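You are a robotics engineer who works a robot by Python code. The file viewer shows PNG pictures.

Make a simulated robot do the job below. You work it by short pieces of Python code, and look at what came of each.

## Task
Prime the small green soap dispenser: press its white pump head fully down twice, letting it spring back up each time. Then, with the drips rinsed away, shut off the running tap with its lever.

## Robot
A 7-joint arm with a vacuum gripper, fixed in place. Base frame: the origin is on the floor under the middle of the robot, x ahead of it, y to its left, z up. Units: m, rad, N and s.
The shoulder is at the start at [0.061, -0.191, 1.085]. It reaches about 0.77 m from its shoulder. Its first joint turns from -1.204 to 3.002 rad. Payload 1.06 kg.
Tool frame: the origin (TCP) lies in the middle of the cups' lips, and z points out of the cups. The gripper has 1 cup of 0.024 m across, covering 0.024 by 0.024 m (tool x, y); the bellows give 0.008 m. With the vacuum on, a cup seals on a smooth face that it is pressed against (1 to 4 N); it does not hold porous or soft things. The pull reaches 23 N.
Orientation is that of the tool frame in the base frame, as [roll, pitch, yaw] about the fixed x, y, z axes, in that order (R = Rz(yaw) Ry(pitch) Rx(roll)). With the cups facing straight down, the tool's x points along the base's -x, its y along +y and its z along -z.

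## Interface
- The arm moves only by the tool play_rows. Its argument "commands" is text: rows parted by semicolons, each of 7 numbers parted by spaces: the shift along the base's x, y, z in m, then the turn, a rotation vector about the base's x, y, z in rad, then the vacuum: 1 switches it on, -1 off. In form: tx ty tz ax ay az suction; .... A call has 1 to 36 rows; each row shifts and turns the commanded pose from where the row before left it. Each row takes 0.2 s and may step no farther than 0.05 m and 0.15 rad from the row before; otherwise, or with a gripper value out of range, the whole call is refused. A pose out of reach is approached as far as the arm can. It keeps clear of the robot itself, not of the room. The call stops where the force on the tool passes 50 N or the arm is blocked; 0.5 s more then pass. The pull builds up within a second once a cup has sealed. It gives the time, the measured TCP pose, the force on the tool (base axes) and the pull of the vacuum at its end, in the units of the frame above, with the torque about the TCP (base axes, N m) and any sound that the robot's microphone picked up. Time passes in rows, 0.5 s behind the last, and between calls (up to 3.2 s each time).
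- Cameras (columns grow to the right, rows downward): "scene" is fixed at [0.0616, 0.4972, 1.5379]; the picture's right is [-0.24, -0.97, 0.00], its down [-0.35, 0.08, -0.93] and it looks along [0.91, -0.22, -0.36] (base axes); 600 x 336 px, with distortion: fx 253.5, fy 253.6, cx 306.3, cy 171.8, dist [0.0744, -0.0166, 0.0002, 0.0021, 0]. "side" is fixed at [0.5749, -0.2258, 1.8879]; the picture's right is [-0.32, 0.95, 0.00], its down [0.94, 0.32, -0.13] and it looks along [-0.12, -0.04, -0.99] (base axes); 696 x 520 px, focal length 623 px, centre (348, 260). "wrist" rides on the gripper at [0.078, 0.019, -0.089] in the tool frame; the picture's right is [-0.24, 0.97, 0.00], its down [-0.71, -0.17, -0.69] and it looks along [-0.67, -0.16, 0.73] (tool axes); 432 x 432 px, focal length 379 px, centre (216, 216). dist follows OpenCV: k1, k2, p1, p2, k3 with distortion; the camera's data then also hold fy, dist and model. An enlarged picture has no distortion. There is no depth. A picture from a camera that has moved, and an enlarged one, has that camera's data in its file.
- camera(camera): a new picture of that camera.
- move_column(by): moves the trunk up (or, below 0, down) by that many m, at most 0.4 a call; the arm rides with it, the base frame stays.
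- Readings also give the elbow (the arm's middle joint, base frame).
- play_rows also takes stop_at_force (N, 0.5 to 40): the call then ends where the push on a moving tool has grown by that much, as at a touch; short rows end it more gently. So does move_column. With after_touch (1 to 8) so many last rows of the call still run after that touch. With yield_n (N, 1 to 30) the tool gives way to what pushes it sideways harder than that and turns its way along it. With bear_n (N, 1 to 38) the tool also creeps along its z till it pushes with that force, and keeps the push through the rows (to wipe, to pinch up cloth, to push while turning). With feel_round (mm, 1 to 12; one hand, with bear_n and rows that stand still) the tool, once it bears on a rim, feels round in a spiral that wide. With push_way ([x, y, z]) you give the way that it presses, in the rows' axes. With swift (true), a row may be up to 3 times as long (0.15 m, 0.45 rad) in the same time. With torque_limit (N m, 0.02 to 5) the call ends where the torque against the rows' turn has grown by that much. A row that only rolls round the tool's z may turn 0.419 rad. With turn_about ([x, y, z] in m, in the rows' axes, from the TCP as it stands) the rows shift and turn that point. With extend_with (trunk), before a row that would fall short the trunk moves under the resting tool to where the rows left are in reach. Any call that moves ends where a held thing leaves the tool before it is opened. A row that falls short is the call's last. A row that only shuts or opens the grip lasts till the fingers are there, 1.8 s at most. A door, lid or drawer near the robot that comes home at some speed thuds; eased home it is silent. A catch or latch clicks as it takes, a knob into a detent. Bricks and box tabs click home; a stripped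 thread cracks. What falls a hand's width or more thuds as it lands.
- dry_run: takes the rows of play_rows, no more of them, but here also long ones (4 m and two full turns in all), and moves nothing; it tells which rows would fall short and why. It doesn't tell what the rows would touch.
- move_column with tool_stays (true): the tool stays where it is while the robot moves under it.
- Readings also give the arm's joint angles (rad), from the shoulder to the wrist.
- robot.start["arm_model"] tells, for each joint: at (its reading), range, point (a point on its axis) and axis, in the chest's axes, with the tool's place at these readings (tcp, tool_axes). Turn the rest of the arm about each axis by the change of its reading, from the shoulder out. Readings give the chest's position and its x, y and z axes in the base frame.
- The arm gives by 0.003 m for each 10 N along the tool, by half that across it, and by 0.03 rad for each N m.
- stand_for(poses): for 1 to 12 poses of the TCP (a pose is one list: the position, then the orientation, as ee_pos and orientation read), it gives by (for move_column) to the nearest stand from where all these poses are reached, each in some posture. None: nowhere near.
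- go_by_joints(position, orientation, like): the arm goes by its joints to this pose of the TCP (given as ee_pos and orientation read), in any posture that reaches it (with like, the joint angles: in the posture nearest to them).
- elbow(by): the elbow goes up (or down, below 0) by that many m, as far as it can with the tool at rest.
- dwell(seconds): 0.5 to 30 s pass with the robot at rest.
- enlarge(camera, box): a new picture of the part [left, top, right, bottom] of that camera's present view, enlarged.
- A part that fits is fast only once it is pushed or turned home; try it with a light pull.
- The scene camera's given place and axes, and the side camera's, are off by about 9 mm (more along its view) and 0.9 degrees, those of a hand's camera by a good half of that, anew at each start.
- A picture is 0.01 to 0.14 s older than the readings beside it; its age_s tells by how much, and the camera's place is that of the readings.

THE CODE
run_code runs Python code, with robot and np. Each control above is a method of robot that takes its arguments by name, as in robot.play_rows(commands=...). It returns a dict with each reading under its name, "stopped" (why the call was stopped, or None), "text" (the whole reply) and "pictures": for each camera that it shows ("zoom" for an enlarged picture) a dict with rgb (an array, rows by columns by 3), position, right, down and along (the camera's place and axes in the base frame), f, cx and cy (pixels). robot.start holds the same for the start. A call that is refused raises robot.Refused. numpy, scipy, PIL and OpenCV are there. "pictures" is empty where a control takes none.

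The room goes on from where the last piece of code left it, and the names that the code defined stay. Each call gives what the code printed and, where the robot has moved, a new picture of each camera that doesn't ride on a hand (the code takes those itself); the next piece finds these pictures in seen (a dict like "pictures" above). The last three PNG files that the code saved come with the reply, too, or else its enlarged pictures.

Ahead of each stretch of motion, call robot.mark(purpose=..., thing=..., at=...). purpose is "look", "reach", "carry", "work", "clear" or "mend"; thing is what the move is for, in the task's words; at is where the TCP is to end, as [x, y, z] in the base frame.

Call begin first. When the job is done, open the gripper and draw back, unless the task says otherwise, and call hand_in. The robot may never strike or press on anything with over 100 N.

Request:
begin()

```text
The code runs in /workdir/runs/start0.
t: 0.0
ee_pos: [0.3372, -0.0001, 1.2639]
orientation: [-3.141, 0.0, 3.141]
force: [-0.7, 0.2, 0.6]
ft_torque: [0.01, 0.02, -0.01]
pull: 0.2
joint angles: [2.904, 0.234, -1.614, 1.164, -0.817, 2.011, -2.053]
elbow: [0.2573, -0.2314, 1.3107]
trunk travel left (down, up): [-0.379, 0.113]
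chest position: [0.0428, -0.0, 1.0941]
chest axes: [[0.8896, 0.0, -0.4568], [0.0, 1.0, 0.0], [0.4568, 0.0, 0.8896]]
at 0 s; pictures: scene, side
```

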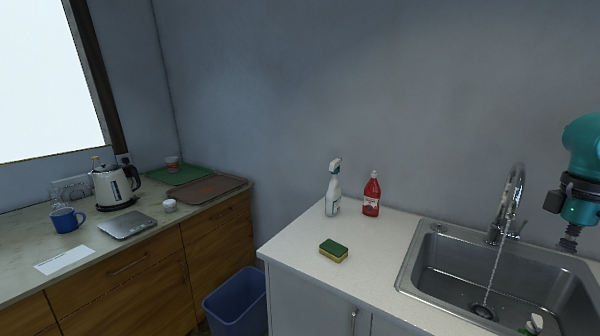

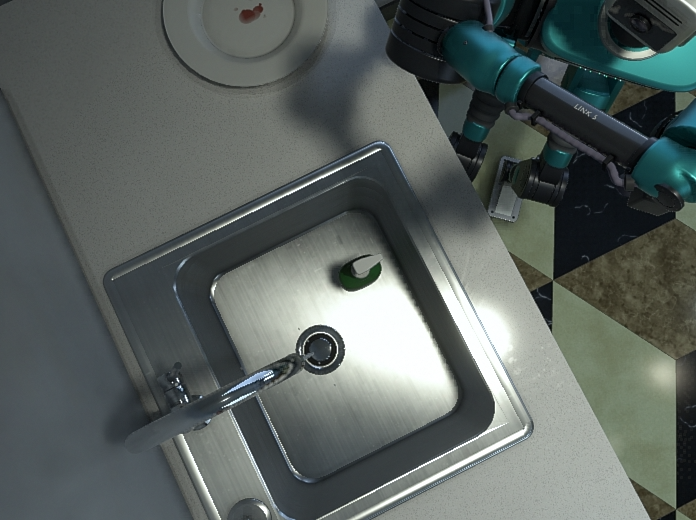

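```python
import cv2, json
from PIL import Image
print({k:v for k,v in robot.start.items() if k not in('pictures',)})
def save(p,name): Image.fromarray(p['rgb']).save(name)
def info(p): return {k:v for k,v in p.items() if k!='rgb'}
for k,p in robot.start['pictures'].items(): print(k,info(p))
z1=robot.enlarge(camera='side',box=[310,220,410,320])['pictures']['zoom']; save(z1,'z1.png'); print(info(z1), z1['rgb'].shape)
z2=robot.enlarge(camera='side',box=[110,330,260,480])['pictures']['zoom']; save(z2,'z2.png')
z3=robot.enlarge(camera='scene',box=[450,150,570,270])['pictures']['zoom']; save(z3,'z3.png'); print(info(z3))
```

```text
{'stopped': None, 'text': 't: 0.0\nee_pos: [0.3372, -0.0001, 1.2639]\norientation: [-3.141, 0.0, 3.141]\nforce: [-0.7, 0.2, 0.6]\nft_torque: [0.01, 0.02, -0.01]\npull: 0.2\njoint angles: [2.904, 0.234, -1.614, 1.164, -0.817, 2.011, -2.053]\nelbow: [0.2573, -0.2314, 1.3107]\ntrunk travel left (down, up): [-0.379, 0.113]\nchest position: [0.0428, -0.0, 1.0941]\nchest axes: [[0.8896, 0.0, -0.4568], [0.0, 1.0, 0.0], [0.4568, 0.0, 0.8896]]', 't': 0.0, 'ee_pos': [0.3372, -0.0001, 1.2639], 'orientation': [-3.141, 0.0, 3.141], 'force': [-0.7, 0.2, 0.6], 'ft_torque': [0.01, 0.02, -0.01], 'pull': 0.2, 'joint angles': [2.904, 0.234, -1.614, 1.164, -0.817, 2.011, -2.053], 'elbow': [0.2573, -0.2314, 1.3107], 'trunk travel left (down, up)': [-0.379, 0.113], 'chest position': [0.0428, -0.0, 1.0941], 'chest axes': [[0.8896, 0.0, -0.4568], [0.0, 1.0, 0.0], [0.4568, 0.0, 0.8896]], 'arm_model': {'at': [2.9044, 0.23318, -1.6146, 1.16466, -0.81751, 2.00992, -2.05338], 'range': [[-1.15192, 2.96706], [-0.40143, 2.56563], [-2.56563, 2.56563], [0.03491, 2.51327], [-2.86234, 2.86234], [-2.00713, 2.00713], [-3.00197, 3.00197]], 'point': [[0.02, -0.1244, 0.0], [0.02, -0.1914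, 0.0], [0.0407, -0.2123, 0.0856], [0.0917, -0.2332, 0.2914], [0.1127, -0.1789, 0.3647], [0.0998, 0.0005, 0.4486], [0.1249, 0.0005, 0.3997]], 'axis': [[0.0, -1.0, 0.0], [0.972, 0.0, -0.235], [0.2287, -0.231, 0.9457], [-0.9687, 0.0426, 0.2446], [0.1793, 0.8017, 0.5702], [-0.788, 0.464, -0.4047], [0.4569, 0.0001, -0.8895]], 'slides': [False, False, False, False, False, False, False], 'tcp': [0.1834, 0.0005, 0.2858], 'tool_axes': [[-0.8895, 0.0, -0.4569], [0.0, 1.0, 0.0001], [0.4569, 0.0001, -0.8895]]}}
scene {'position': array([0.0616, 0.4972, 1.5379]), 'right': array([-0.2354, -0.9719,  0.    ]), 'down': array([-0.3455,  0.0837, -0.9347]), 'along': array([ 0.9084, -0.2201, -0.3555]), 'f': 253.5, 'cx': 306.3, 'cy': 171.8, 'fy': 253.6, 'dist': array([ 0.0744, -0.0166,  0.0002,  0.0021,  0.    ]), 'model': 'radial', 'age_s': 0.037}
wrist {'position': array([0.2588, 0.0206, 1.3537]), 'right': array([2.360e-01, 9.717e-01, 3.000e-04]), 'down': array([ 0.7064, -0.1718,  0.6867]), 'along': array([ 0.6674, -0.1618, -0.7269]), 'f': 379.1, 'cx': 216.0, 'cy': 216.0, 'age_s': 0.057}
side {'position': array([ 0.5749, -0.2258,  1.8879]), 'right': array([-0.3227,  0.9465,  0.    ]), 'down': array([ 0.9391,  0.3201, -0.1252]), 'along': array([-0.1185, -0.0404, -0.9921]), 'f': 622.7, 'cx': 348.0, 'cy': 260.0, 'age_s': 0.043}
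{'position': array([ 0.5749, -0.2258,  1.8879]), 'right': array([-0.3227,  0.9465,  0.    ]), 'down': array([ 0.9391,  0.3201, -0.1252]), 'along': array([-0.1185, -0.0404, -0.9921]), 'f': 3238.0, 'cx': 285.6, 'cy': 208.0, 'age_s': 0.043} (520, 696, 3)
{'position': array([0.0616, 0.4972, 1.5379]), 'right': array([-0.2354, -0.9719,  0.    ]), 'down': array([-0.3455,  0.0837, -0.9347]), 'along': array([ 0.9084, -0.2201, -0.3555]), 'f': 723.0, 'cx': -252.1, 'cy': 60.7, 'age_s': 0.037}
at 0 s; pictures: z1.png, z2.png, z3.png
```

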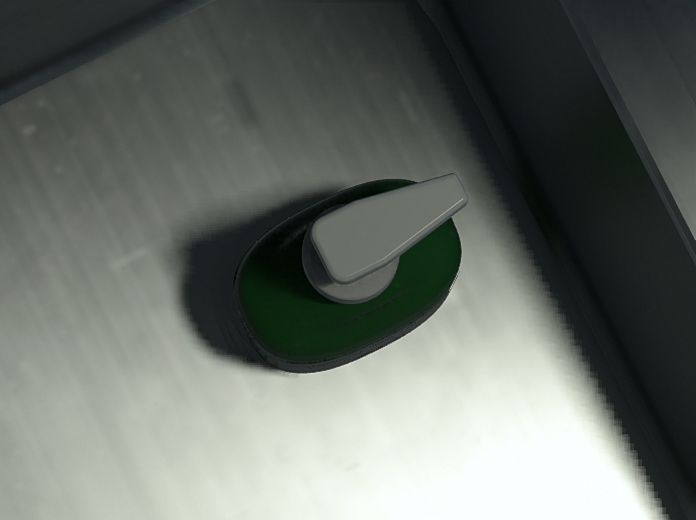

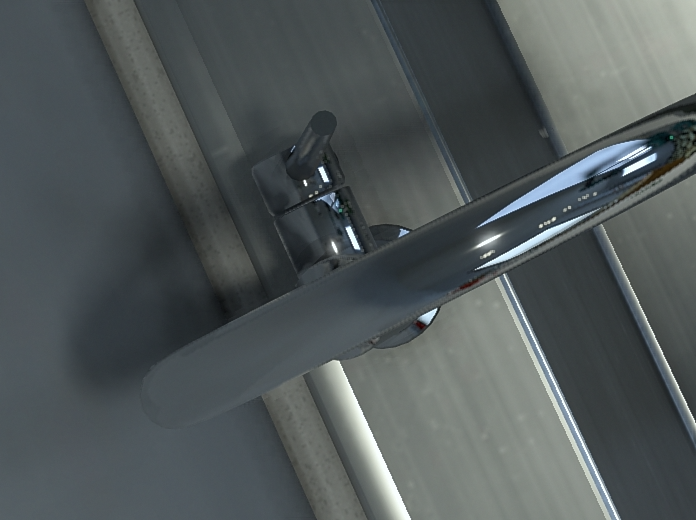

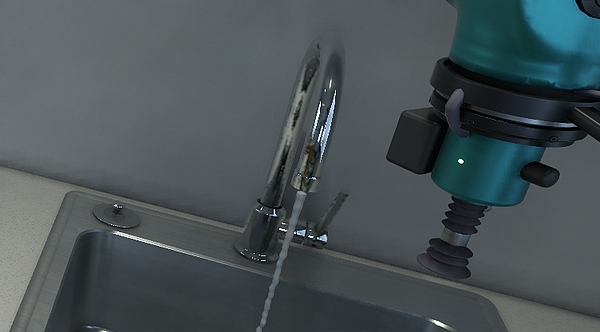

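```python
z4=robot.enlarge(camera='scene',box=[490,290,570,336])['pictures']['zoom']; save(z4,'z4.png'); print(info(z4))
z5=robot.enlarge(camera='scene',box=[475,205,545,255])['pictures']['zoom']; save(z5,'z5.png'); print(info(z5))
w0=robot.camera(camera='wrist')['pictures']['wrist']; save(w0,'w0.png'); print(info(w0))
```

```text
{'position': array([0.0616, 0.4972, 1.5379]), 'right': array([-0.2354, -0.9719,  0.    ]), 'down': array([-0.3455,  0.0837, -0.9347]), 'along': array([ 0.9084, -0.2201, -0.3555]), 'f': 1868.3, 'cx': -1249.0, 'cy': -815.6, 'age_s': 0.037}
{'position': array([0.0616, 0.4972, 1.5379]), 'right': array([-0.2354, -0.9719,  0.    ]), 'down': array([-0.3455,  0.0837, -0.9347]), 'along': array([ 0.9084, -0.2201, -0.3555]), 'f': 1726.0, 'cx': -1023.4, 'cy': -214.4, 'age_s': 0.037}
{'position': array([0.2588, 0.0206, 1.3537]), 'right': array([2.360e-01, 9.717e-01, 3.000e-04]), 'down': array([ 0.7064, -0.1718,  0.6867]), 'along': array([ 0.6674, -0.1618, -0.7269]), 'f': 379.1, 'cx': 216.0, 'cy': 216.0, 'age_s': 0.057}
at 0 s; pictures: z4.png, z5.png, w0.png
```

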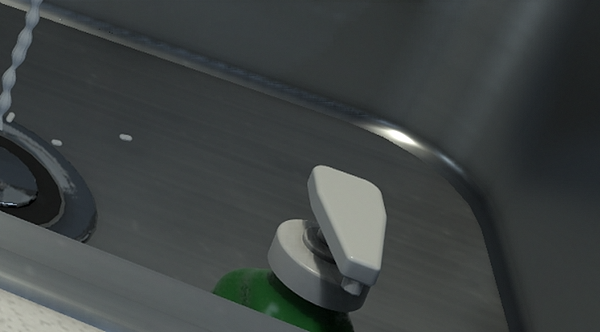

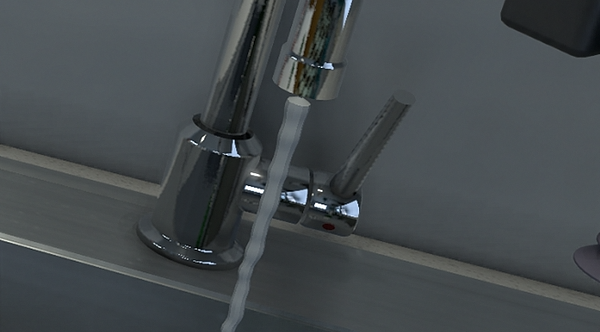

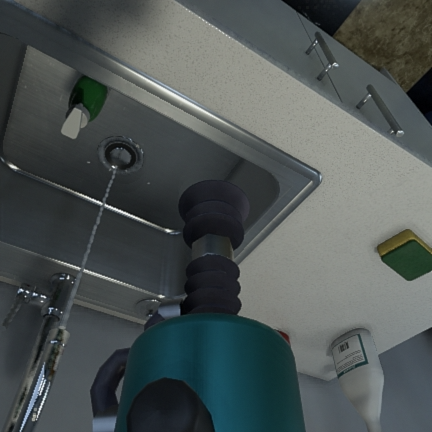

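```python
w1=robot.enlarge(camera='wrist',box=[45,70,125,150])['pictures']['zoom']; save(w1,'w1.png'); print(info(w1))
w2=robot.enlarge(camera='wrist',box=[0,255,95,350])['pictures']['zoom']; save(w2,'w2.png'); print(info(w2))
z6=robot.enlarge(camera='side',box=[140,345,230,435])['pictures']['zoom']; save(z6,'z6.png'); print(info(z6), info(z2))
```

```text
{'position': array([0.2588, 0.0206, 1.3537]), 'right': array([2.360e-01, 9.717e-01, 3.000e-04]), 'down': array([ 0.7064, -0.1718,  0.6867]), 'along': array([ 0.6674, -0.1618, -0.7269]), 'f': 2047.1, 'cx': 923.4, 'cy': 788.4, 'age_s': 0.057}
{'position': array([0.2588, 0.0206, 1.3537]), 'right': array([2.360e-01, 9.717e-01, 3.000e-04]), 'down': array([ 0.7064, -0.1718,  0.6867]), 'along': array([ 0.6674, -0.1618, -0.7269]), 'f': 1723.9, 'cx': 982.2, 'cy': -177.3, 'age_s': 0.057}
{'position': array([ 0.5749, -0.2258,  1.8879]), 'right': array([-0.3227,  0.9465,  0.    ]), 'down': array([ 0.9391,  0.3201, -0.1252]), 'along': array([-0.1185, -0.0404, -0.9921]), 'f': 3597.8, 'cx': 1289.8, 'cy': -491.1, 'age_s': 0.043} {'position': array([ 0.5749, -0.2258,  1.8879]), 'right': array([-0.3227,  0.9465,  0.    ]), 'down': array([ 0.9391,  0.3201, -0.1252]), 'along': array([-0.1185, -0.0404, -0.9921]), 'f': 2158.7, 'cx': 913.1, 'cy': -242.7, 'age_s': 0.043}
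at 0 s; pictures: w1.png, w2.png, z6.png
```

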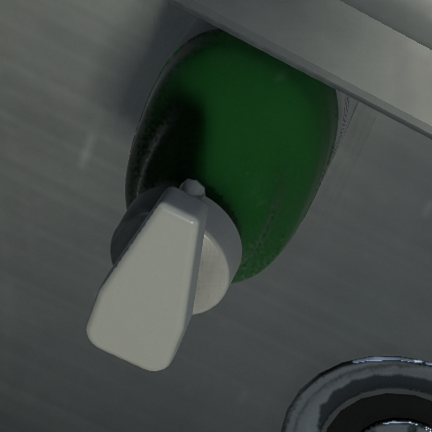

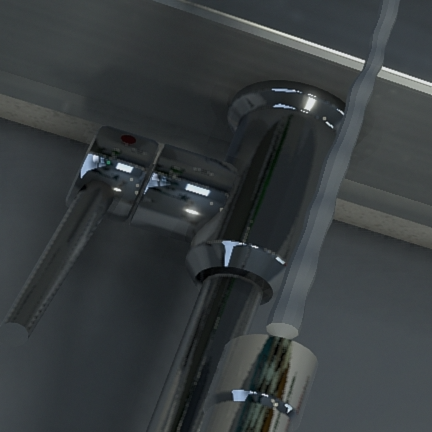

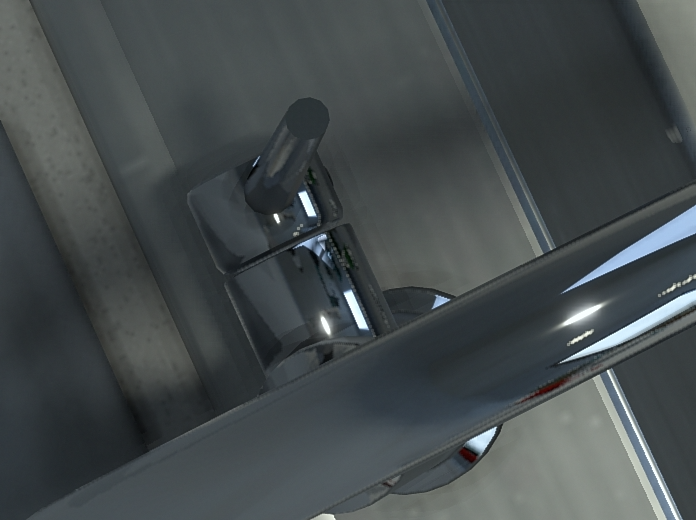

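```python
def ray(p,u,v):
    x=(u-p['cx'])/p['f']; y=(v-p['cy'])/p.get('fy',p['f'])
    if 'dist' in p:
        xy=cv2.undistortPoints(np.array([[[x,y]]],float),np.eye(3),p['dist'])[0,0]; x,y=xy
    d=p['right']*x+p['down']*y+p['along']; return np.array(p['position']),d/np.linalg.norm(d)
def tri(obs):
    A=np.zeros((3,3));b=np.zeros(3);rs=[ray(*o) for o in obs]
    for o,d in rs:
        M=np.eye(3)-np.outer(d,d);A+=M;b+=M@o
    X=np.linalg.solve(A,b)
    return X,[round(float(np.linalg.norm(np.cross(X-o,d))),4) for o,d in rs]
def proj(p,X):
    d=np.array(X)-p['position']; z=d@p['along']
    return np.array([p['cx']+p['f']*(d@p['right'])/z,p['cy']+p.get('fy',p['f'])*(d@p['down'])/z])
def onz(p,u,v,z):
    o,d=ray(p,u,v); return o+d*(z-o[2])/d[2]
np.set_printoptions(precision=4,suppress=True)
S=robot.start['pictures']
pts={
'backR':[(z1,311,224),(z4,381,187),(w1,87,337)],
'backL':[(z1,338,282),(z4,315,166),(w1,162,371)],
'noseR':[(z1,456,174),(z4,380,269),(w1,164,203)],
'noseL':[(z1,467,203),(z4,348,259),(w1,197,218)],
'levtip':[(z6,308,117),(z5,404,97),(w2,15,333)],
'levbase':[(z6,268,192),(z5,343,190),(w2,95,195)],
'drain':[(S['side'],320,349),(S['scene'],483,312),(w0,120,155)],
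'spout':[(z5,298,100),(w2,283,331)],
'reddot':[(z5,329,226),(w2,128,139)],
}
for k,o in pts.items():
    print(k,*tri(o))
    if len(o)==3: print('    ',tri(o[:2]),tri([o[0],o[2]]),tri(o[1:]))
```

```text
backR [ 0.4585 -0.2544  0.9038] [0.0027, 0.0149, 0.0153]
     (array([ 0.4529, -0.2608,  0.899 ]), [0.0071, 0.0071]) (array([ 0.4653, -0.2511,  0.906 ]), [0.008, 0.008]) (array([ 0.4441, -0.2308,  0.9301]), [0.0138, 0.0138])
backL [ 0.4727 -0.2409  0.9028] [0.0027, 0.0142, 0.0146]
     (array([ 0.4675, -0.247 ,  0.8976]), [0.0066, 0.0066]) (array([ 0.4791, -0.2377,  0.9057]), [0.0076, 0.0076]) (array([ 0.4584, -0.219 ,  0.9278]), [0.0131, 0.0131])
noseR [ 0.43   -0.2174  0.9039] [0.0025, 0.0143, 0.0149]
     (array([ 0.4242, -0.2232,  0.8991]), [0.0066, 0.0066]) (array([ 0.4365, -0.2141,  0.9074]), [0.0078, 0.0078]) (array([ 0.4205, -0.2012,  0.9232]), [0.0138, 0.0138])
noseL [ 0.4367 -0.2118  0.9024] [0.0022, 0.014, 0.014]
     (array([ 0.4313, -0.2172,  0.8977]), [0.0067, 0.0067]) (array([ 0.443 , -0.2086,  0.9057]), [0.007, 0.007]) (array([ 0.4272, -0.1966,  0.9211]), [0.0132, 0.0132])
levtip [ 0.6767 -0.4254  1.0537] [0.0041, 0.0162, 0.0144]
     (array([ 0.6731, -0.4328,  1.0518]), [0.0092, 0.0092]) (array([ 0.6852, -0.4229,  1.051 ]), [0.0065, 0.0065]) (array([ 0.5865, -0.314 ,  1.1194]), [0.0031, 0.0031])
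levbase [ 0.7068 -0.448   0.9739] [0.0045, 0.0171, 0.0144]
     (array([ 0.7035, -0.4559,  0.97  ]), [0.01, 0.01]) (array([ 0.7154, -0.445 ,  0.9724]), [0.0062, 0.0062]) (array([ 0.6223, -0.3462,  1.0441]), [0.0065, 0.0065])
drain [ 0.6071 -0.2648  0.7451] [0.0037, 0.0137, 0.0139]
     (array([ 0.6037, -0.272 ,  0.7391]), [0.0068, 0.0068]) (array([ 0.6136, -0.2619,  0.7447]), [0.0075, 0.0075]) (array([ 0.5835, -0.2387,  0.781 ]), [0.0114, 0.0114])
spout [ 0.5632 -0.2168  1.1453] [0.0031, 0.0031]
reddot [ 0.6222 -0.3436  1.0235] [0.0068, 0.0068]
at 0 s; pictures: none, as the robot has not moved
```

```python
def en(cam,box,name):
    p=robot.enlarge(camera=cam,box=box)['pictures']['zoom']; save(p,name); return p
a1=en('scene',[545,215,600,265],'a1.png')
a2=en('wrist',[160,160,270,270],'a2.png')
a3=en('side',[560,100,696,240],'a3.png')
TCP0=np.array(robot.start['ee_pos'])
print(proj(a1,TCP0),proj(a2,TCP0),proj(a3,TCP0),proj(S['side'],TCP0))
```

```text
[177.9823 179.552 ] [199.7284 186.3246] [455.7203 330.2413] [631.3153 188.9077]
at 0 s; pictures: a1.png, a2.png, a3.png
```

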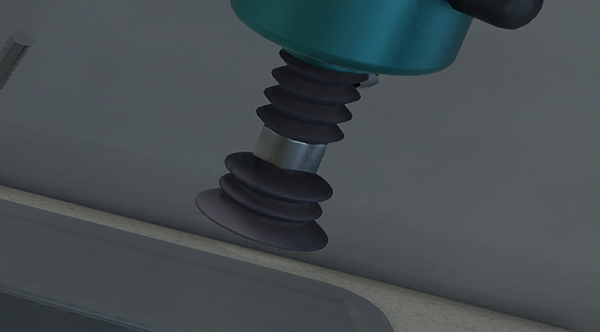

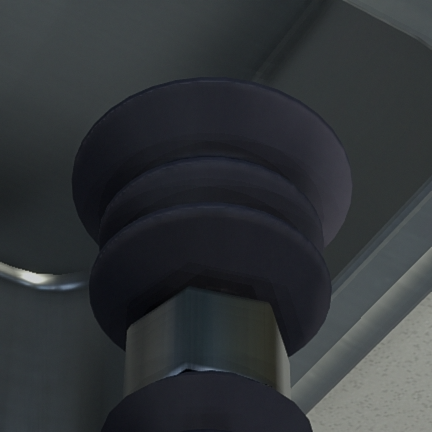

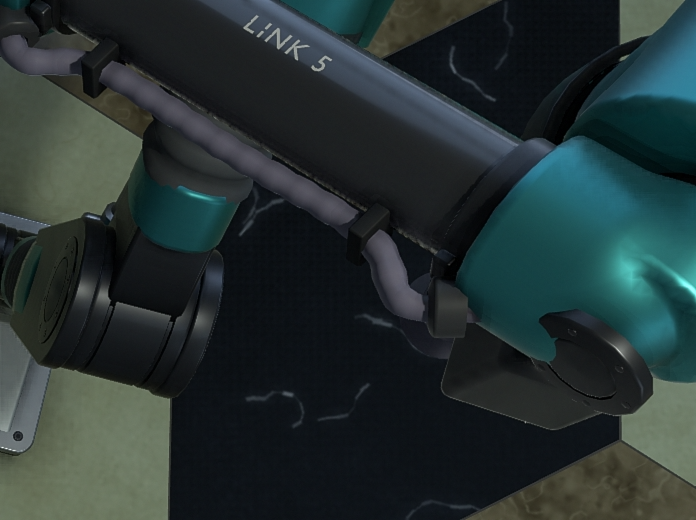

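```python
b1=en('scene',[380,205,470,305],'b1.png')
b2=en('wrist',[265,140,345,220],'b2.png')
b3=en('side',[460,380,560,470],'b3.png')
```

```text
at 0 s; pictures: b1.png, b2.png, b3.png
```

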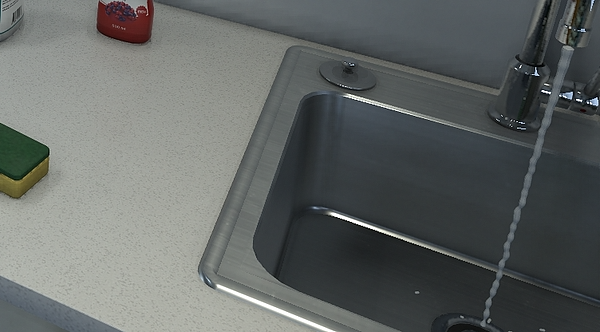

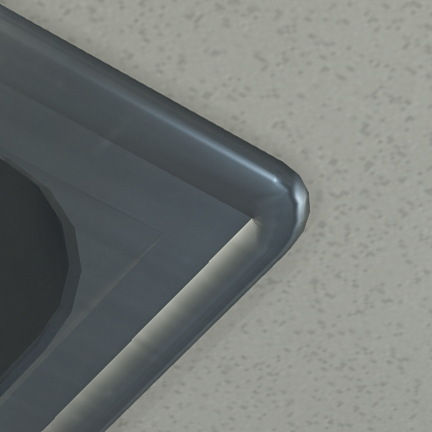

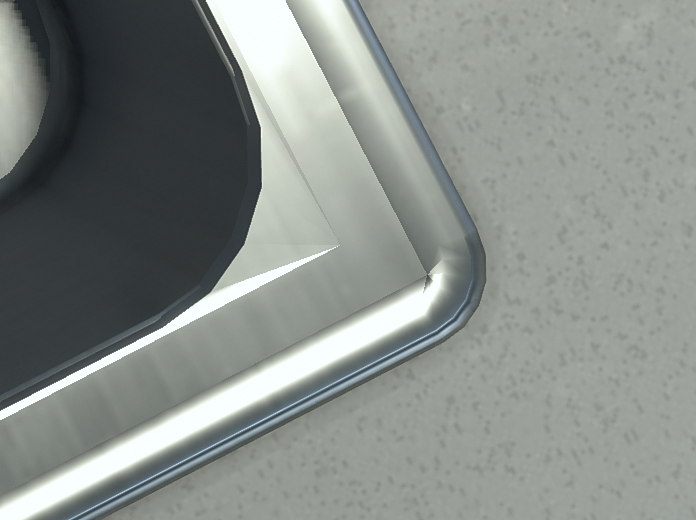

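```python
c1=en('scene',[305,228,365,272],'c1.png')
c2=en('wrist',[360,220,432,292],'c2.png')
c3=en('side',[205,455,295,520],'c3.png')
```

```text
at 0 s; pictures: c1.png, c2.png, c3.png
```

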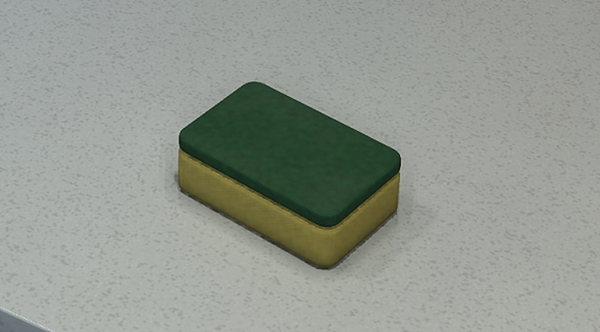

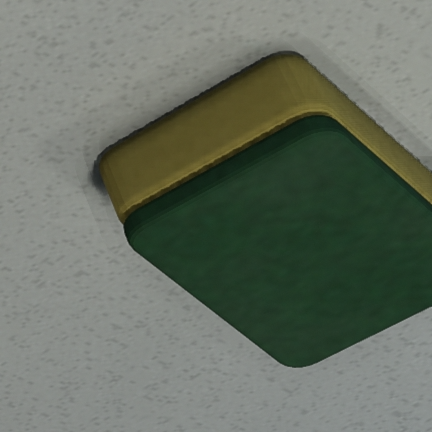

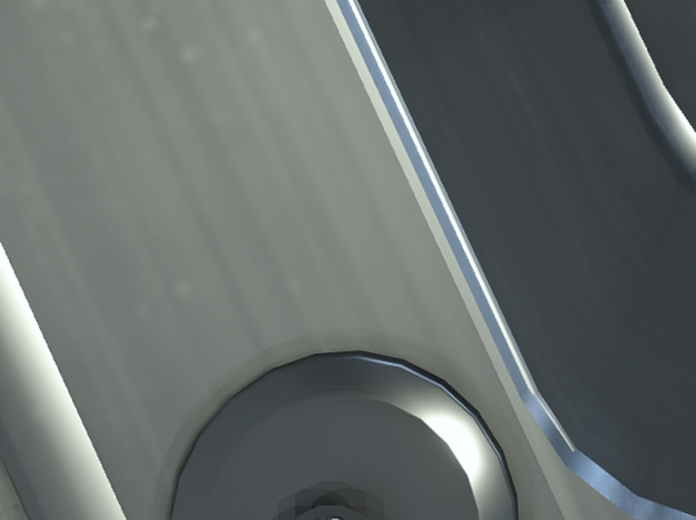

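```python
d1=en('scene',[455,290,515,330],'d1.png')
d2=en('wrist',[85,120,157,192],'d2.png')
d3=en('side',[275,305,365,392],'d3.png')
```

```text
at 0 s; pictures: d1.png, d2.png, d3.png
```

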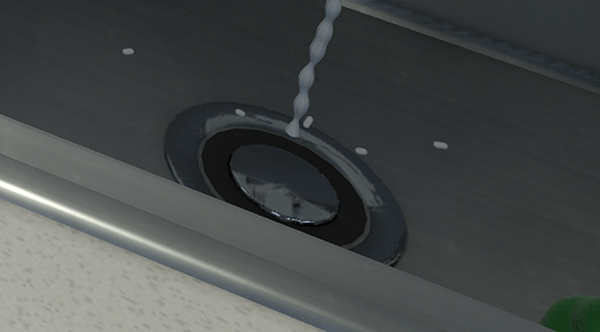

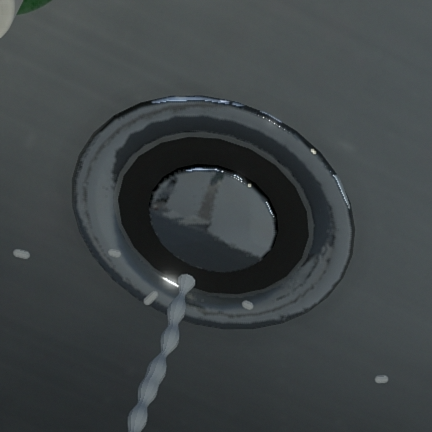

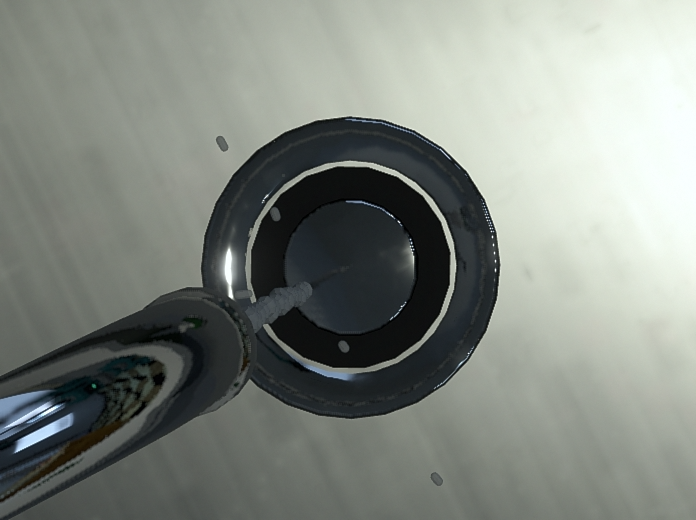

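```python
from scipy.optimize import least_squares
from scipy.spatial.transform import Rotation as Rot
def camname(p):
    if np.allclose(p['position'],S['scene']['position'],atol=1e-3): return 'scene'
    if np.allclose(p['position'],S['side']['position'],atol=1e-3): return 'side'
    return 'wrist'
def corr(p,c):
    x=c[camname(p)]; Rc=np.stack([p['right'],p['down'],p['along']],1)
    Rn=Rc@Rot.from_rotvec(x[3:]).as_matrix()
    q=dict(p); q['position']=np.array(p['position'])+Rc@x[:3]; q['right'],q['down'],q['along']=Rn.T
    return q
ties=dict(pts); ties.pop('drain'); ties.pop('levbase')
ties.update({
'A':[(d1,128,51),(d2,381,379),(d3,436,479)],
'B':[(d1,440,145),(d2,21,254),(d3,222,143)],
'C':[(d1,240,113),(d2,247,305),(d3,343,346)],
'D':[(d1,361,151),(d2,114,254),(d3,275,214)],
'drain':[(d1,284,183),(d2,213,218),(d3,350,266)],
'sp1':[(c1,326,267),(c2,287,53)],
'sp2':[(c1,398,207),(c2,101,162)],
'sp3':[(c1,250,82),(c2,297,366)],
'sk1':[(b2,254,217),(b3,428,277),(b1,215,272)],
'sk2':[(b2,160,236),(b3,339,245)],
})
known=[(a1,261,221,TCP0,2.0),(a2,212,190,TCP0,5.0)]
def ba(ties,known,verbose=True):
    names=list(ties); X0=np.array([tri(ties[n])[0] for n in names])
    cams=['scene','side','wrist']
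    def unpack(x): return {c:x[6*i:6*i+6] for i,c in enumerate(cams)},x[18:].reshape(-1,3)
    def res(x):
        c,X=unpack(x); r=[]
        for cn in cams:
            s=0.55 if cn=='wrist' else 1
            r+=list(c[cn][:3]/(s*np.array([.005,.005,.008])))+list(c[cn][3:]/(s*0.009))
        for n,Xi in zip(names,X):
            for p,u,v in ties[n]: r+=list((proj(corr(p,c),Xi)-[u,v])/2.5)
        for p,u,v,Xi,sg in known: r+=list((proj(corr(p,c),Xi)-[u,v])/sg)
        return np.array(r)
    sol=least_squares(res,np.r_[np.zeros(18),X0.ravel()],loss='soft_l1',f_scale=2.0,x_scale=0.01)
    c,X=unpack(sol.x); cov=np.linalg.inv(sol.jac.T@sol.jac); sd=np.sqrt(np.diag(cov))[18:].reshape(-1,3)
    if verbose:
        print(c)
        for n,Xi,s in zip(names,X,sd): print(n,Xi,s,[np.round(proj(corr(p,c),Xi)-[u,v],1).tolist() for p,u,v in ties[n]])
        for p,u,v,Xi,sg in known: print(proj(corr(p,c),Xi)-[u,v])
    return c,dict(zip(names,X))
C,P=ba(ties,known)
```

```text
{'scene': array([-0.0018, -0.0044,  0.0089,  0.0036, -0.0129, -0.0009]), 'side': array([ 0.0014, -0.001 ,  0.0024, -0.0085,  0.0025,  0.0009]), 'wrist': array([-0.0006,  0.0002, -0.0111,  0.0013, -0.0028, -0.0021])}
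backR [ 0.4656 -0.2506  0.9063] [0.0029 0.0031 0.0047] [[0.7, 0.1], [-2.1, 0.0], [-2.0, -0.3]]
backL [ 0.4798 -0.2372  0.9051] [0.003  0.003  0.0047] [[0.3, 0.7], [0.2, 0.1], [-0.4, -0.1]]
noseR [ 0.4368 -0.2136  0.9063] [0.0027 0.0029 0.0046] [[0.6, 0.1], [-1.2, 0.5], [-1.2, 0.2]]
noseL [ 0.4435 -0.2082  0.9046] [0.0027 0.0028 0.0047] [[-0.6, -1.9], [0.2, 1.3], [1.3, 1.7]]
levtip [ 0.6838 -0.4208  1.0573] [0.0045 0.0044 0.0039] [[-0.0, -0.3], [-1.2, 0.0], [-0.4, 0.1]]
spout [ 0.6278 -0.2725  1.1084] [0.0047 0.0041 0.0038] [[-0.0, 0.3], [-0.0, 0.2]]
reddot [ 0.7083 -0.4342  0.9575] [0.0079 0.0083 0.0076] [[-0.0, -0.1], [-0.0, -0.1]]
A [ 0.6649 -0.2154  0.7834] [0.0048 0.0034 0.0065] [[0.5, -0.0], [0.3, -0.1], [-0.0, 0.2]]
B [ 0.5932 -0.3066  0.7823] [0.0043 0.0041 0.0066] [[0.8, -0.4], [0.5, -0.5], [-0.1, 0.4]]
C [ 0.6385 -0.254   0.7656] [0.0047 0.0037 0.0068] [[0.7, -0.5], [0.4, -0.6], [-0.1, 0.4]]
D [ 0.6082 -0.2858  0.7683] [0.0045 0.0039 0.0068] [[0.5, -0.9], [0.4, -0.9], [-0.2, 0.3]]
drain [ 0.6163 -0.2602  0.7465] [0.0046 0.0038 0.0071] [[0.4, 0.9], [-0.2, 0.8], [0.3, 0.4]]
sp1 [0.7613 0.2244 0.917 ] [0.0055 0.0032 0.0051] [[0.1, 0.4], [0.0, 0.3]]
sp2 [0.794  0.176  0.9182] [0.0058 0.003  0.0052] [[-0.2, -2.0], [-0.1, -1.2]]
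sp3 [0.87   0.2279 0.945 ] [0.0068 0.0035 0.0053] [[0.0, 0.3], [0.0, 0.2]]
sk1 [0.622  0.0767 0.9157] [0.0039 0.0022 0.0046] [[-0.3, 0.5], [0.3, 0.2], [0.7, 2.1]]
sk2 [0.6215 0.0513 0.9171] [0.0039 0.0021 0.0046] [[1.3, 0.3], [-1.0, -0.6]]
[ 0.2637 -0.6213]
[ 0.6097 -0.8141]
at 0 s; pictures: none, as the robot has not moved
```

```python
def T(obs): return tri([(corr(p,C),u,v) for p,u,v in obs])
print('collar',T([(z1,350,256),(z4,322,250),(w1,176,255)]))
for z in (0.87,0.875,0.88,0.885): print(z,onz(corr(z1,C),350,256,z))
print('levbase',T([(z6,268,192),(z5,343,190),(w2,95,195)]))
# lever axis as intersection of planes
def plane(p,a,b):
    q=corr(p,C); o,d1_=ray(q,*a); _,d2_=ray(q,*b); n=np.cross(d1_,d2_); return o,n/np.linalg.norm(n)
pl=[plane(z6,(308,117),(267,193)),plane(z5,(404,97),(343,190)),plane(w2,(15,333),(94,195))]
N=np.array([n for o,n in pl]); u_,s_,vt=np.linalg.svd(N); ld=vt[-1]*np.sign(vt[-1][2]); print(ld,s_)
# counter edge directions
cs=corr(S['side'],C)
e1=onz(cs,376,0,0.916); e2=onz(cs,649,520,0.916); e=(e2-e1)/np.linalg.norm(e2-e1); print('edge',e1,e2,e)
fr=np.cross([0,0,1],e); print('front',fr, 'lever comps e,front,up',ld@e,ld@fr,ld[2])
for uv in [(104,278),(386,141),(534,430),(175,290),(360,178),(495,420)]: print(uv,onz(cs,*uv,0.917))
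print('tap base',T([(z5,193,238),(w2,288,115),(z6,405,390)]))
# hub
for uv in [(188,193),(225,273),(343,218),(315,150)]: print(uv,onz(corr(z6,C),*uv,0.965))
e1z=en('side',[150,350,210,410],'e1.png')
e2z=en('scene',[500,212,536,248],'e2.png')
e3z=en('wrist',[0,275,55,335],'e3.png')
```

```text
collar (array([ 0.4669, -0.2365,  0.8724]), [0.0007, 0.0016, 0.0021])
0.87 [ 0.4673 -0.2369  0.87  ]
0.875 [ 0.4678 -0.2368  0.875 ]
0.88 [ 0.4683 -0.2367  0.88  ]
0.885 [ 0.4688 -0.2367  0.885 ]
levbase (array([ 0.7142, -0.4433,  0.9772]), [0.001, 0.0011, 0.0009])
[-0.3317  0.2474  0.9104] [1.5848 0.6989 0.004 ]
edge [ 0.0409 -0.3544  0.916 ] [0.6905 0.293  0.916 ] [0.7083 0.7059 0.    ]
front [-0.7059  0.7083  0.    ] lever comps e,front,up -0.060279502786665475 0.40939496227796435 0.9103637440085235
(104, 278) [ 0.6139 -0.6105  0.917 ]
(386, 141) [ 0.2632 -0.2634  0.917 ]
(534, 430) [0.6199 0.0917 0.917 ]
(175, 290) [ 0.5958 -0.4991  0.917 ]
(360, 178) [ 0.3341 -0.2835  0.917 ]
(495, 420) [0.6248 0.0312 0.917 ]
tap base (array([ 0.7596, -0.4062,  0.9163]), [0.0019, 0.0026, 0.0019])
(188, 193) [ 0.7236 -0.4646  0.965 ]
(225, 273) [ 0.7391 -0.4487  0.965 ]
(343, 218) [ 0.7169 -0.4255  0.965 ]
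(315, 150) [ 0.7033 -0.4381  0.965 ]
at 0 s; pictures: e1.png, e2.png, e3.png
```

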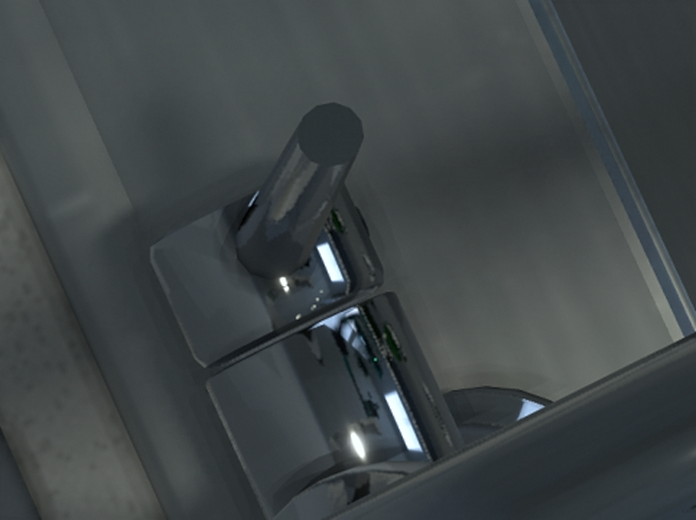

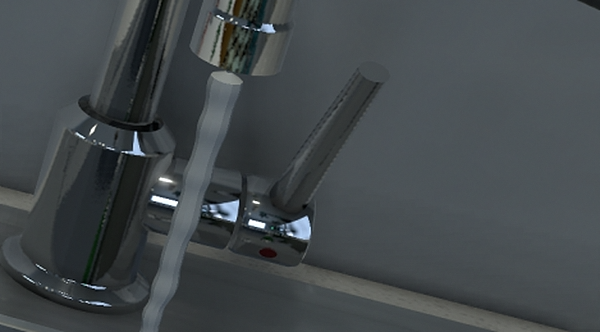

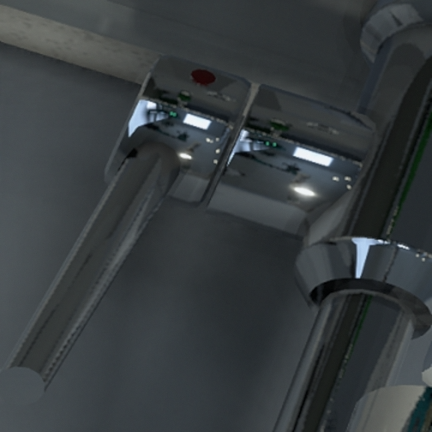

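```python
def Rof(o): return Rot.from_euler('xyz',o)
def fmt(rows): return '; '.join(' '.join(f'{v:.5f}' for v in r[:6])+f' {int(r[6])}' for r in rows)
def rows_from(poses,suc=-1):
    out=[]
    for (p0,R0),(p1,R1) in zip(poses[:-1],poses[1:]):
        out.append(list(np.array(p1)-p0)+list((R1*R0.inv()).as_rotvec())+[suc])
    return out
def bez(cp,t):
    cp=[np.array(c,float) for c in cp]
    while len(cp)>1: cp=[(1-t)*a+t*b for a,b in zip(cp[:-1],cp[1:])]
    return cp[0]
def path(cp,R0,R1,n,rt=(0,1)):
    ts=np.linspace(0,1,400); Pp=np.array([bez(cp,t) for t in ts]); L=np.r_[0,np.cumsum(np.linalg.norm(np.diff(Pp,axis=0),axis=1))]; L/=L[-1]
    rv=(R1*R0.inv()).as_rotvec(); out=[]
    for k in range(n+1):
        u=k/n; s=0.35*u+0.65*(3*u*u-2*u**3)
        p=np.array([np.interp(s,L,Pp[:,i]) for i in range(3)])
        w=np.clip((s-rt[0])/(rt[1]-rt[0]),0,1)
        out.append((p,Rot.from_rotvec(rv*w)*R0))
    return out
Rdown=Rot.from_matrix(np.diag([-1.,1,-1]))
R0=Rof(robot.start['orientation'])
pump=np.array([0.4675,-0.237,0.9055])
pre=pump+[0,0,0.04]
ps=path([TCP0,[0.44,-0.19,1.14],pump+[0,0,0.16],pre],R0,Rdown,15)
r1=rows_from(ps); print(np.abs(np.linalg.norm(np.array(r1)[:,:3],axis=1)).max())
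print(robot.dry_run(commands=fmt(r1+[[0,0,-0.04,0,0,0,-1],[0,0,-0.035,0,0,0,-1]]))['text'])
def Rlev(az,pitch):  # tool z along azimuth az, pitched down
    return Rot.from_euler('z',az,degrees=True)*Rot.from_euler('y',-(90-pitch),degrees=True)*Rdown
for az,pi in [(-25,20),(-25,35),(-30,10)]:
    R=Rlev(az,pi); print(az,pi,R.as_matrix()[:,2],robot.stand_for(poses=[list(pump-[0,0,.03])+list(Rdown.as_euler('xyz')),[0.67,-0.405,1.04]+list(R.as_euler('xyz')),[0.72,-0.455,1.045]+list(R.as_euler('xyz'))])['text'])
```

```text
0.03892315145858291
every row is in reach
-25 20 [ 0.8517 -0.3971 -0.342 ] by: 0.0
-25 35 [ 0.7424 -0.3462 -0.5736] by: 0.0
-30 10 [ 0.8529 -0.4924 -0.1736] by: 0.0
at 0 s; pictures: scene, side
```

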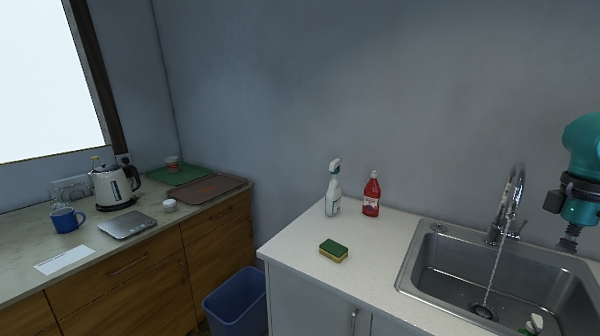

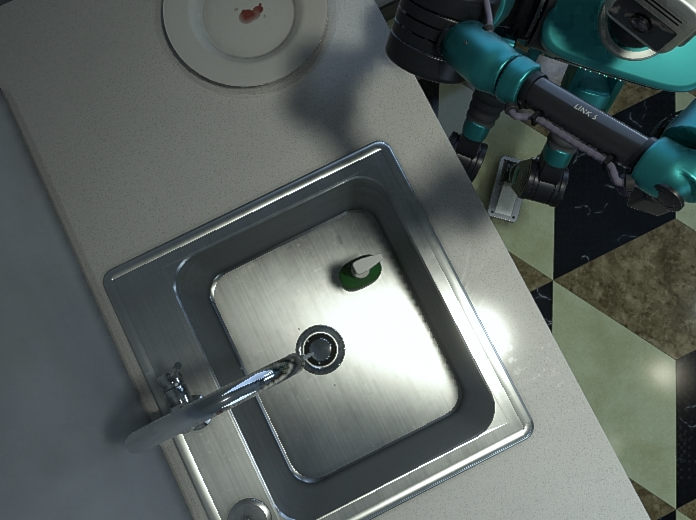

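```python
robot.mark(purpose='reach',thing='white pump head of the green soap dispenser',at=pre.tolist())
r=robot.play_rows(commands=fmt(r1)); print(r['text'])
w3=robot.camera(camera='wrist')['pictures']['wrist']; save(w3,'w3.png')
w4=en('wrist',[150,60,280,190],'w4.png')
s4=en('scene',[490,280,570,336],'s4.png')
for k in ['backR','backL','noseR','noseL']: print(k,proj(corr(w4,C),P[k]))
```

```text
t: 3.5
ee_pos: [0.4677, -0.2372, 0.9454]
orientation: [-3.141, 0.0, 3.141]
force: [-0.5, 0.1, 0.4]
ft_torque: [0.01, -0.03, 0.02]
pull: 0.0
joint angles: [2.353, 0.941, -1.871, 1.569, -1.391, 1.524, -2.543]
elbow: [0.2541, -0.4198, 1.1374]
joints allow a turn about the tool's z of: [5.585, -0.349]
trunk travel left (down, up): [-0.379, 0.113]
chest position: [0.0428, -0.0, 1.094]
chest axes: [[0.8895, 0.0, -0.457], [0.0, 1.0, 0.0], [0.457, 0.0, 0.8895]]
backR [117.9477 299.4419]
backL [244.4944 362.2466]
noseR [368.1221  12.1818]
noseL [424.6097  53.0524]
at 3 s; pictures: scene, side, w3.png, w4.png, s4.png
```

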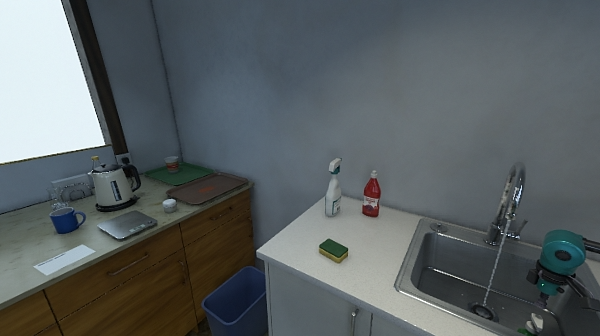

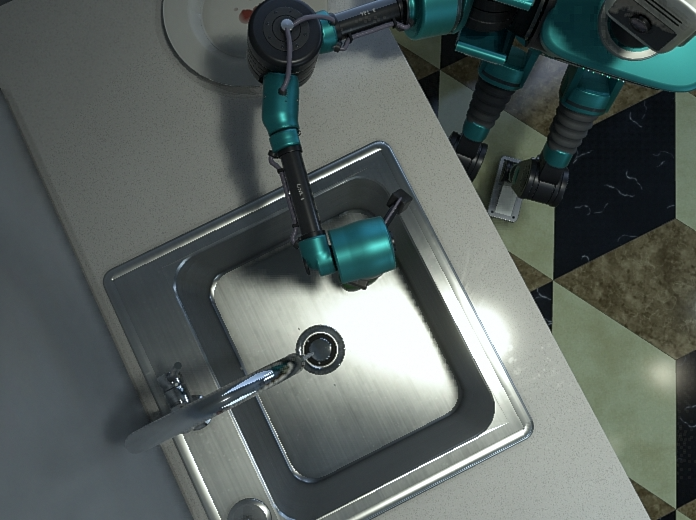

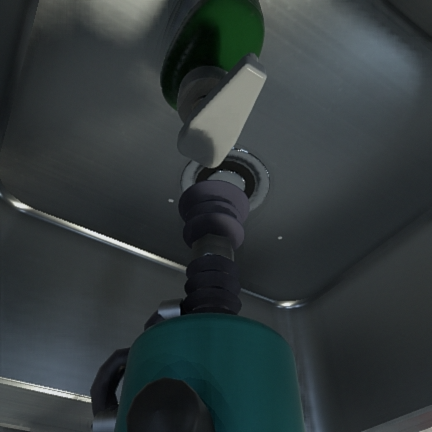

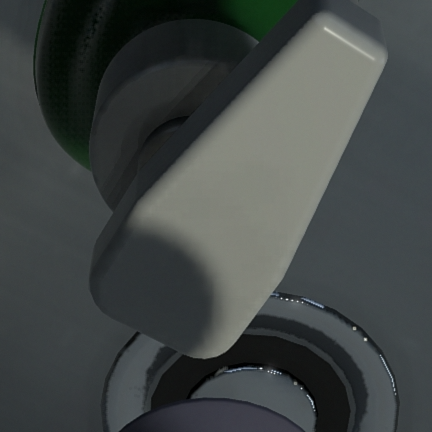

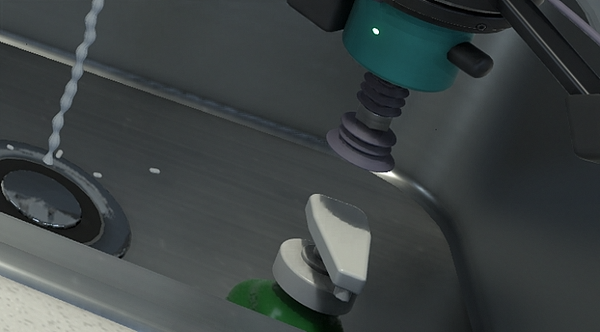

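```python
ties['backR']=pts['backR']+[(w4,94,301)]
ties['backL']=pts['backL']+[(w4,217,359)]
ties['noseR']=pts['noseR']+[(w4,323,14)]
ties['noseL']=pts['noseL']+[(w4,387,56)]
known2=known+[(s4,360,151,np.array(r['ee_pos']),1.5)]
C,P=ba(ties,known2)
print('collar',T([(z1,350,256),(z4,325,250),(w1,176,252)]))
bk=(P['backR']+P['backL'])/2; ns=(P['noseR']+P['noseL'])/2; print(bk,ns,np.linalg.norm(ns-bk))
for z in (0.87,0.875,0.88): print(z,onz(corr(z1,C),350,256,z))
w5=en('wrist',[150,30,290,170],'w5.png')
```

```text
{'scene': array([-0.0048, -0.0043,  0.0076,  0.0032, -0.0111, -0.0028]), 'side': array([ 0.0006, -0.0003, -0.0026, -0.0079, -0.0016,  0.0029]), 'wrist': array([ 0.    ,  0.0003, -0.0106,  0.0011, -0.0079, -0.003 ])}
backR [ 0.4669 -0.2548  0.9034] [0.0009 0.0007 0.0014] [[2.3, 0.5], [-2.8, -0.6], [-1.4, 0.7], [-1.0, -0.6]]
backL [ 0.4813 -0.2417  0.9015] [0.0009 0.0007 0.0013] [[0.8, 0.7], [-0.1, 0.7], [-0.5, -0.5], [-0.3, 0.5]]
noseR [ 0.438  -0.2186  0.9019] [0.0009 0.0007 0.0014] [[-1.4, 0.1], [-1.0, 2.2], [-3.2, -0.5], [1.4, 0.6]]
noseL [ 0.4448 -0.2125  0.901 ] [0.0009 0.0007 0.0013] [[-0.5, -1.8], [-0.2, 1.8], [0.7, 1.9], [0.1, -0.0]]
levtip [ 0.6866 -0.4267  1.0558] [0.0015 0.0015 0.0015] [[-0.1, -0.3], [-0.7, -0.4], [-0.1, -0.1]]
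spout [ 0.6302 -0.2764  1.1071] [0.0033 0.0032 0.0025] [[-0.0, 0.1], [-0.0, 0.1]]
reddot [ 0.7127 -0.4423  0.9537] [0.0052 0.006  0.0049] [[-0.0, -0.3], [-0.0, -0.3]]
A [ 0.6681 -0.2207  0.7784] [0.0015 0.0012 0.0022] [[0.5, -0.1], [0.5, -0.1], [-0.2, 0.1]]
B [ 0.5956 -0.3126  0.7776] [0.0013 0.0012 0.0021] [[1.0, -0.4], [0.8, -0.3], [-0.2, 0.3]]
C [ 0.6415 -0.2597  0.7606] [0.0014 0.0012 0.0022] [[0.7, -0.5], [0.6, -0.5], [-0.2, 0.2]]
D [ 0.6108 -0.2917  0.7634] [0.0013 0.0012 0.0022] [[0.7, -0.9], [0.7, -0.8], [-0.3, 0.1]]
drain [ 0.619  -0.266   0.7413] [0.0014 0.0013 0.0023] [[0.4, 1.0], [0.1, 0.9], [0.2, 0.2]]
sp1 [0.7659 0.223  0.9121] [0.0032 0.002  0.0028] [[0.1, 0.5], [0.0, 0.3]]
sp2 [0.7988 0.1742 0.9133] [0.0033 0.0019 0.0029] [[-0.2, -1.9], [-0.1, -1.1]]
sp3 [0.8757 0.2265 0.94  ] [0.0038 0.0022 0.003 ] [[0.0, 0.4], [0.0, 0.2]]
sk1 [0.6252 0.0746 0.9114] [0.0018 0.0013 0.0022] [[-0.7, 0.5], [0.7, 0.4], [0.5, 2.1]]
sk2 [0.6246 0.049  0.9128] [0.0018 0.0013 0.0022] [[0.9, 0.2], [-0.7, -0.4]]
[ 0.1928 -0.5919]
[ 1.0667 -2.3981]
[ 0.1105 -0.8022]
collar (array([ 0.4678, -0.2412,  0.8689]), [0.0012, 0.0021, 0.0028])
[ 0.4741 -0.2482  0.9025] [ 0.4414 -0.2155  0.9014] 0.046237980913610546
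0.87 [ 0.4691 -0.2416  0.87  ]
0.875 [ 0.4696 -0.2415  0.875 ]
0.88 [ 0.4701 -0.2414  0.88  ]
at 3 s; pictures: w5.png
```

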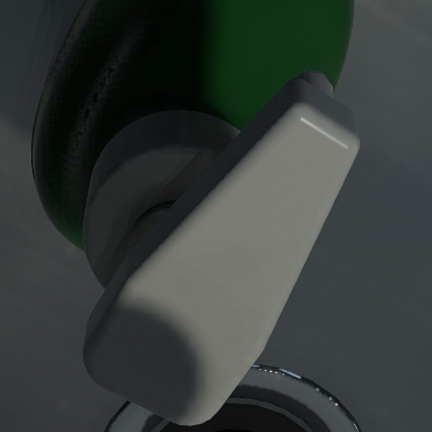

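```python
robot.mark(purpose='work',thing='white pump head of the green soap dispenser',at=[0.4672,-0.2412,0.875])
rows=[[-0.0003,-0.003,-0.02,0,0,0,-1],[0,-0.0011,-0.018,0,0,0,-1]]+[[0,0,-0.004,0,0,0,-1]]*4+[[0,0,-0.002,0,0,0,-1]]*14
r=robot.play_rows(commands=fmt(rows),stop_at_force=20); print(r['text'])
w6=robot.camera(camera='wrist')['pictures']['wrist']; save(w6,'w6.png')
w7=en('wrist',[140,90,320,270],'w7.png')
s5=en('scene',[490,280,570,336],'s5.png')
```

```text
t: 8.4
ee_pos: [0.4674, -0.24, 0.8867]
orientation: [3.137, 0.009, 3.142]
force: [0.1, 0.3, 10.8]
ft_torque: [-0.03, 0.02, -0.01]
pull: 0.0
joint angles: [2.229, 0.955, -1.883, 1.576, -1.464, 1.4, -2.545]
elbow: [0.2589, -0.4233, 1.1142]
joints allow a turn about the tool's z of: [5.585, -0.349]
trunk travel left (down, up): [-0.379, 0.113]
chest position: [0.042, -0.0004, 1.095]
chest axes: [[0.8897, -0.0001, -0.4565], [0.0, 1.0, -0.0003], [0.4565, 0.0003, 0.8897]]
stopped in row 16: the force on the tool changed by as much as was asked; the commanded pose now lies on the row's line, as far along as the tool got
at 9 s; pictures: scene, side, w6.png, w7.png, s5.png
```

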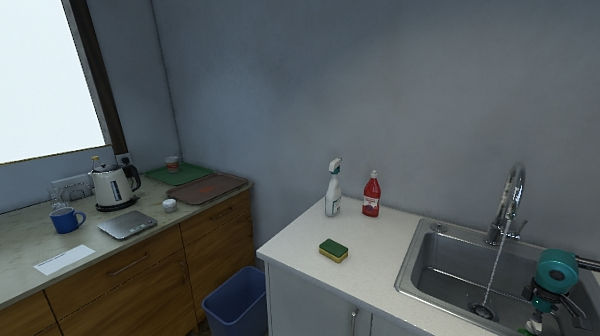

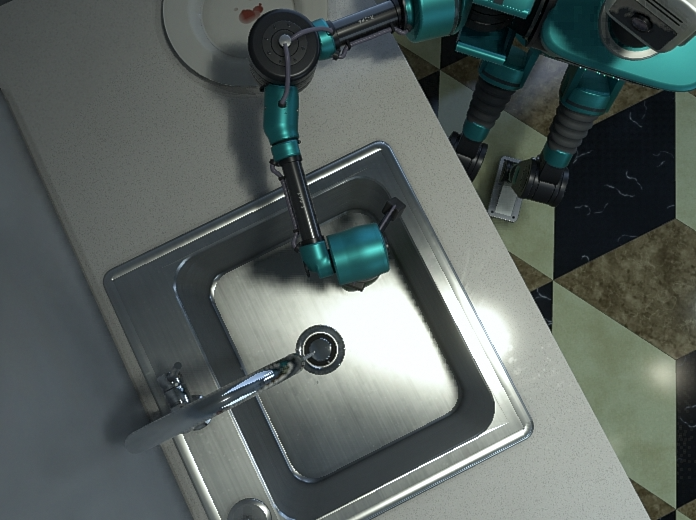

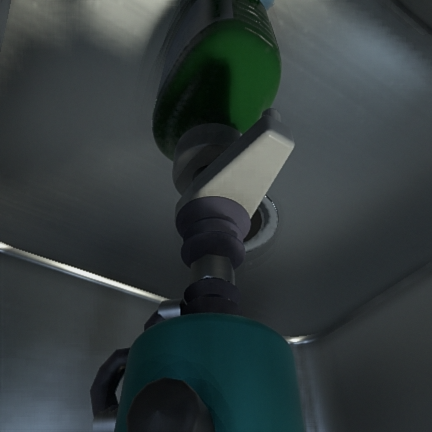

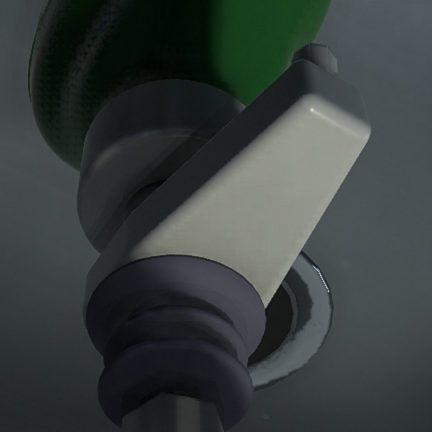

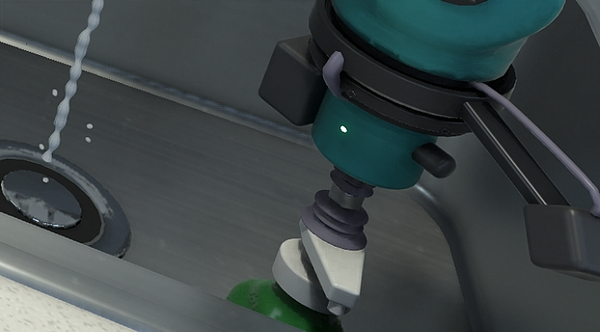

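```python
print(T([(w7,313,108),(s5,356,292)]),T([(w7,369,133),(s5,326,283)]))
s6=en('scene',[515,305,560,336],'s6.png')
w8=en('wrist',[160,110,250,200],'w8.png')
```

```text
(array([ 0.4388, -0.2183,  0.8933]), [0.0007, 0.0007]) (array([ 0.4466, -0.2123,  0.8903]), [0.0014, 0.0014])
at 9 s; pictures: s6.png, w8.png
```

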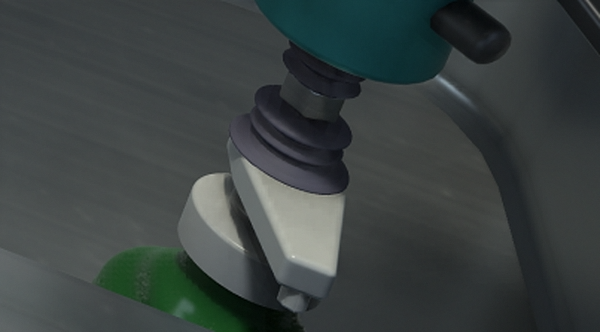

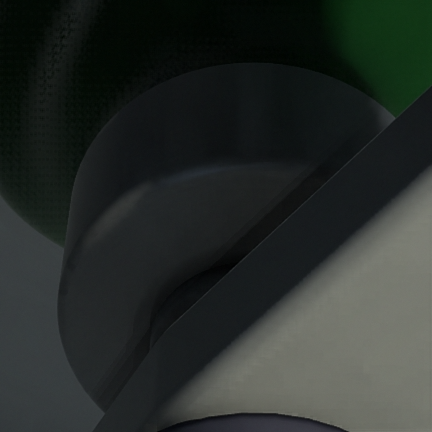

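```python
r=robot.play_rows(commands=fmt([[0,0,-0.002,0,0,0,-1]]*3)); print(r['text'])
w9=en('wrist',[140,90,320,270],'w9.png')
s7=en('scene',[515,305,560,336],'s7.png')
```

```text
t: 9.6
ee_pos: [0.4683, -0.239, 0.8834]
orientation: [3.141, 0.002, 3.141]
force: [0.0, -2.1, 15.4]
ft_torque: [0.05, 0.01, 0.04]
pull: 0.2
joint angles: [2.218, 0.948, -1.885, 1.571, -1.468, 1.398, -2.543]
elbow: [0.2602, -0.4173, 1.1122]
joints allow a turn about the tool's z of: [5.585, -0.349]
trunk travel left (down, up): [-0.379, 0.113]
chest position: [0.0418, -0.0004, 1.0952]
chest axes: [[0.8899, -0.0001, -0.4561], [0.0, 1.0, -0.0003], [0.4561, 0.0002, 0.8899]]
at 10 s; pictures: scene, side, w9.png, s7.png
```

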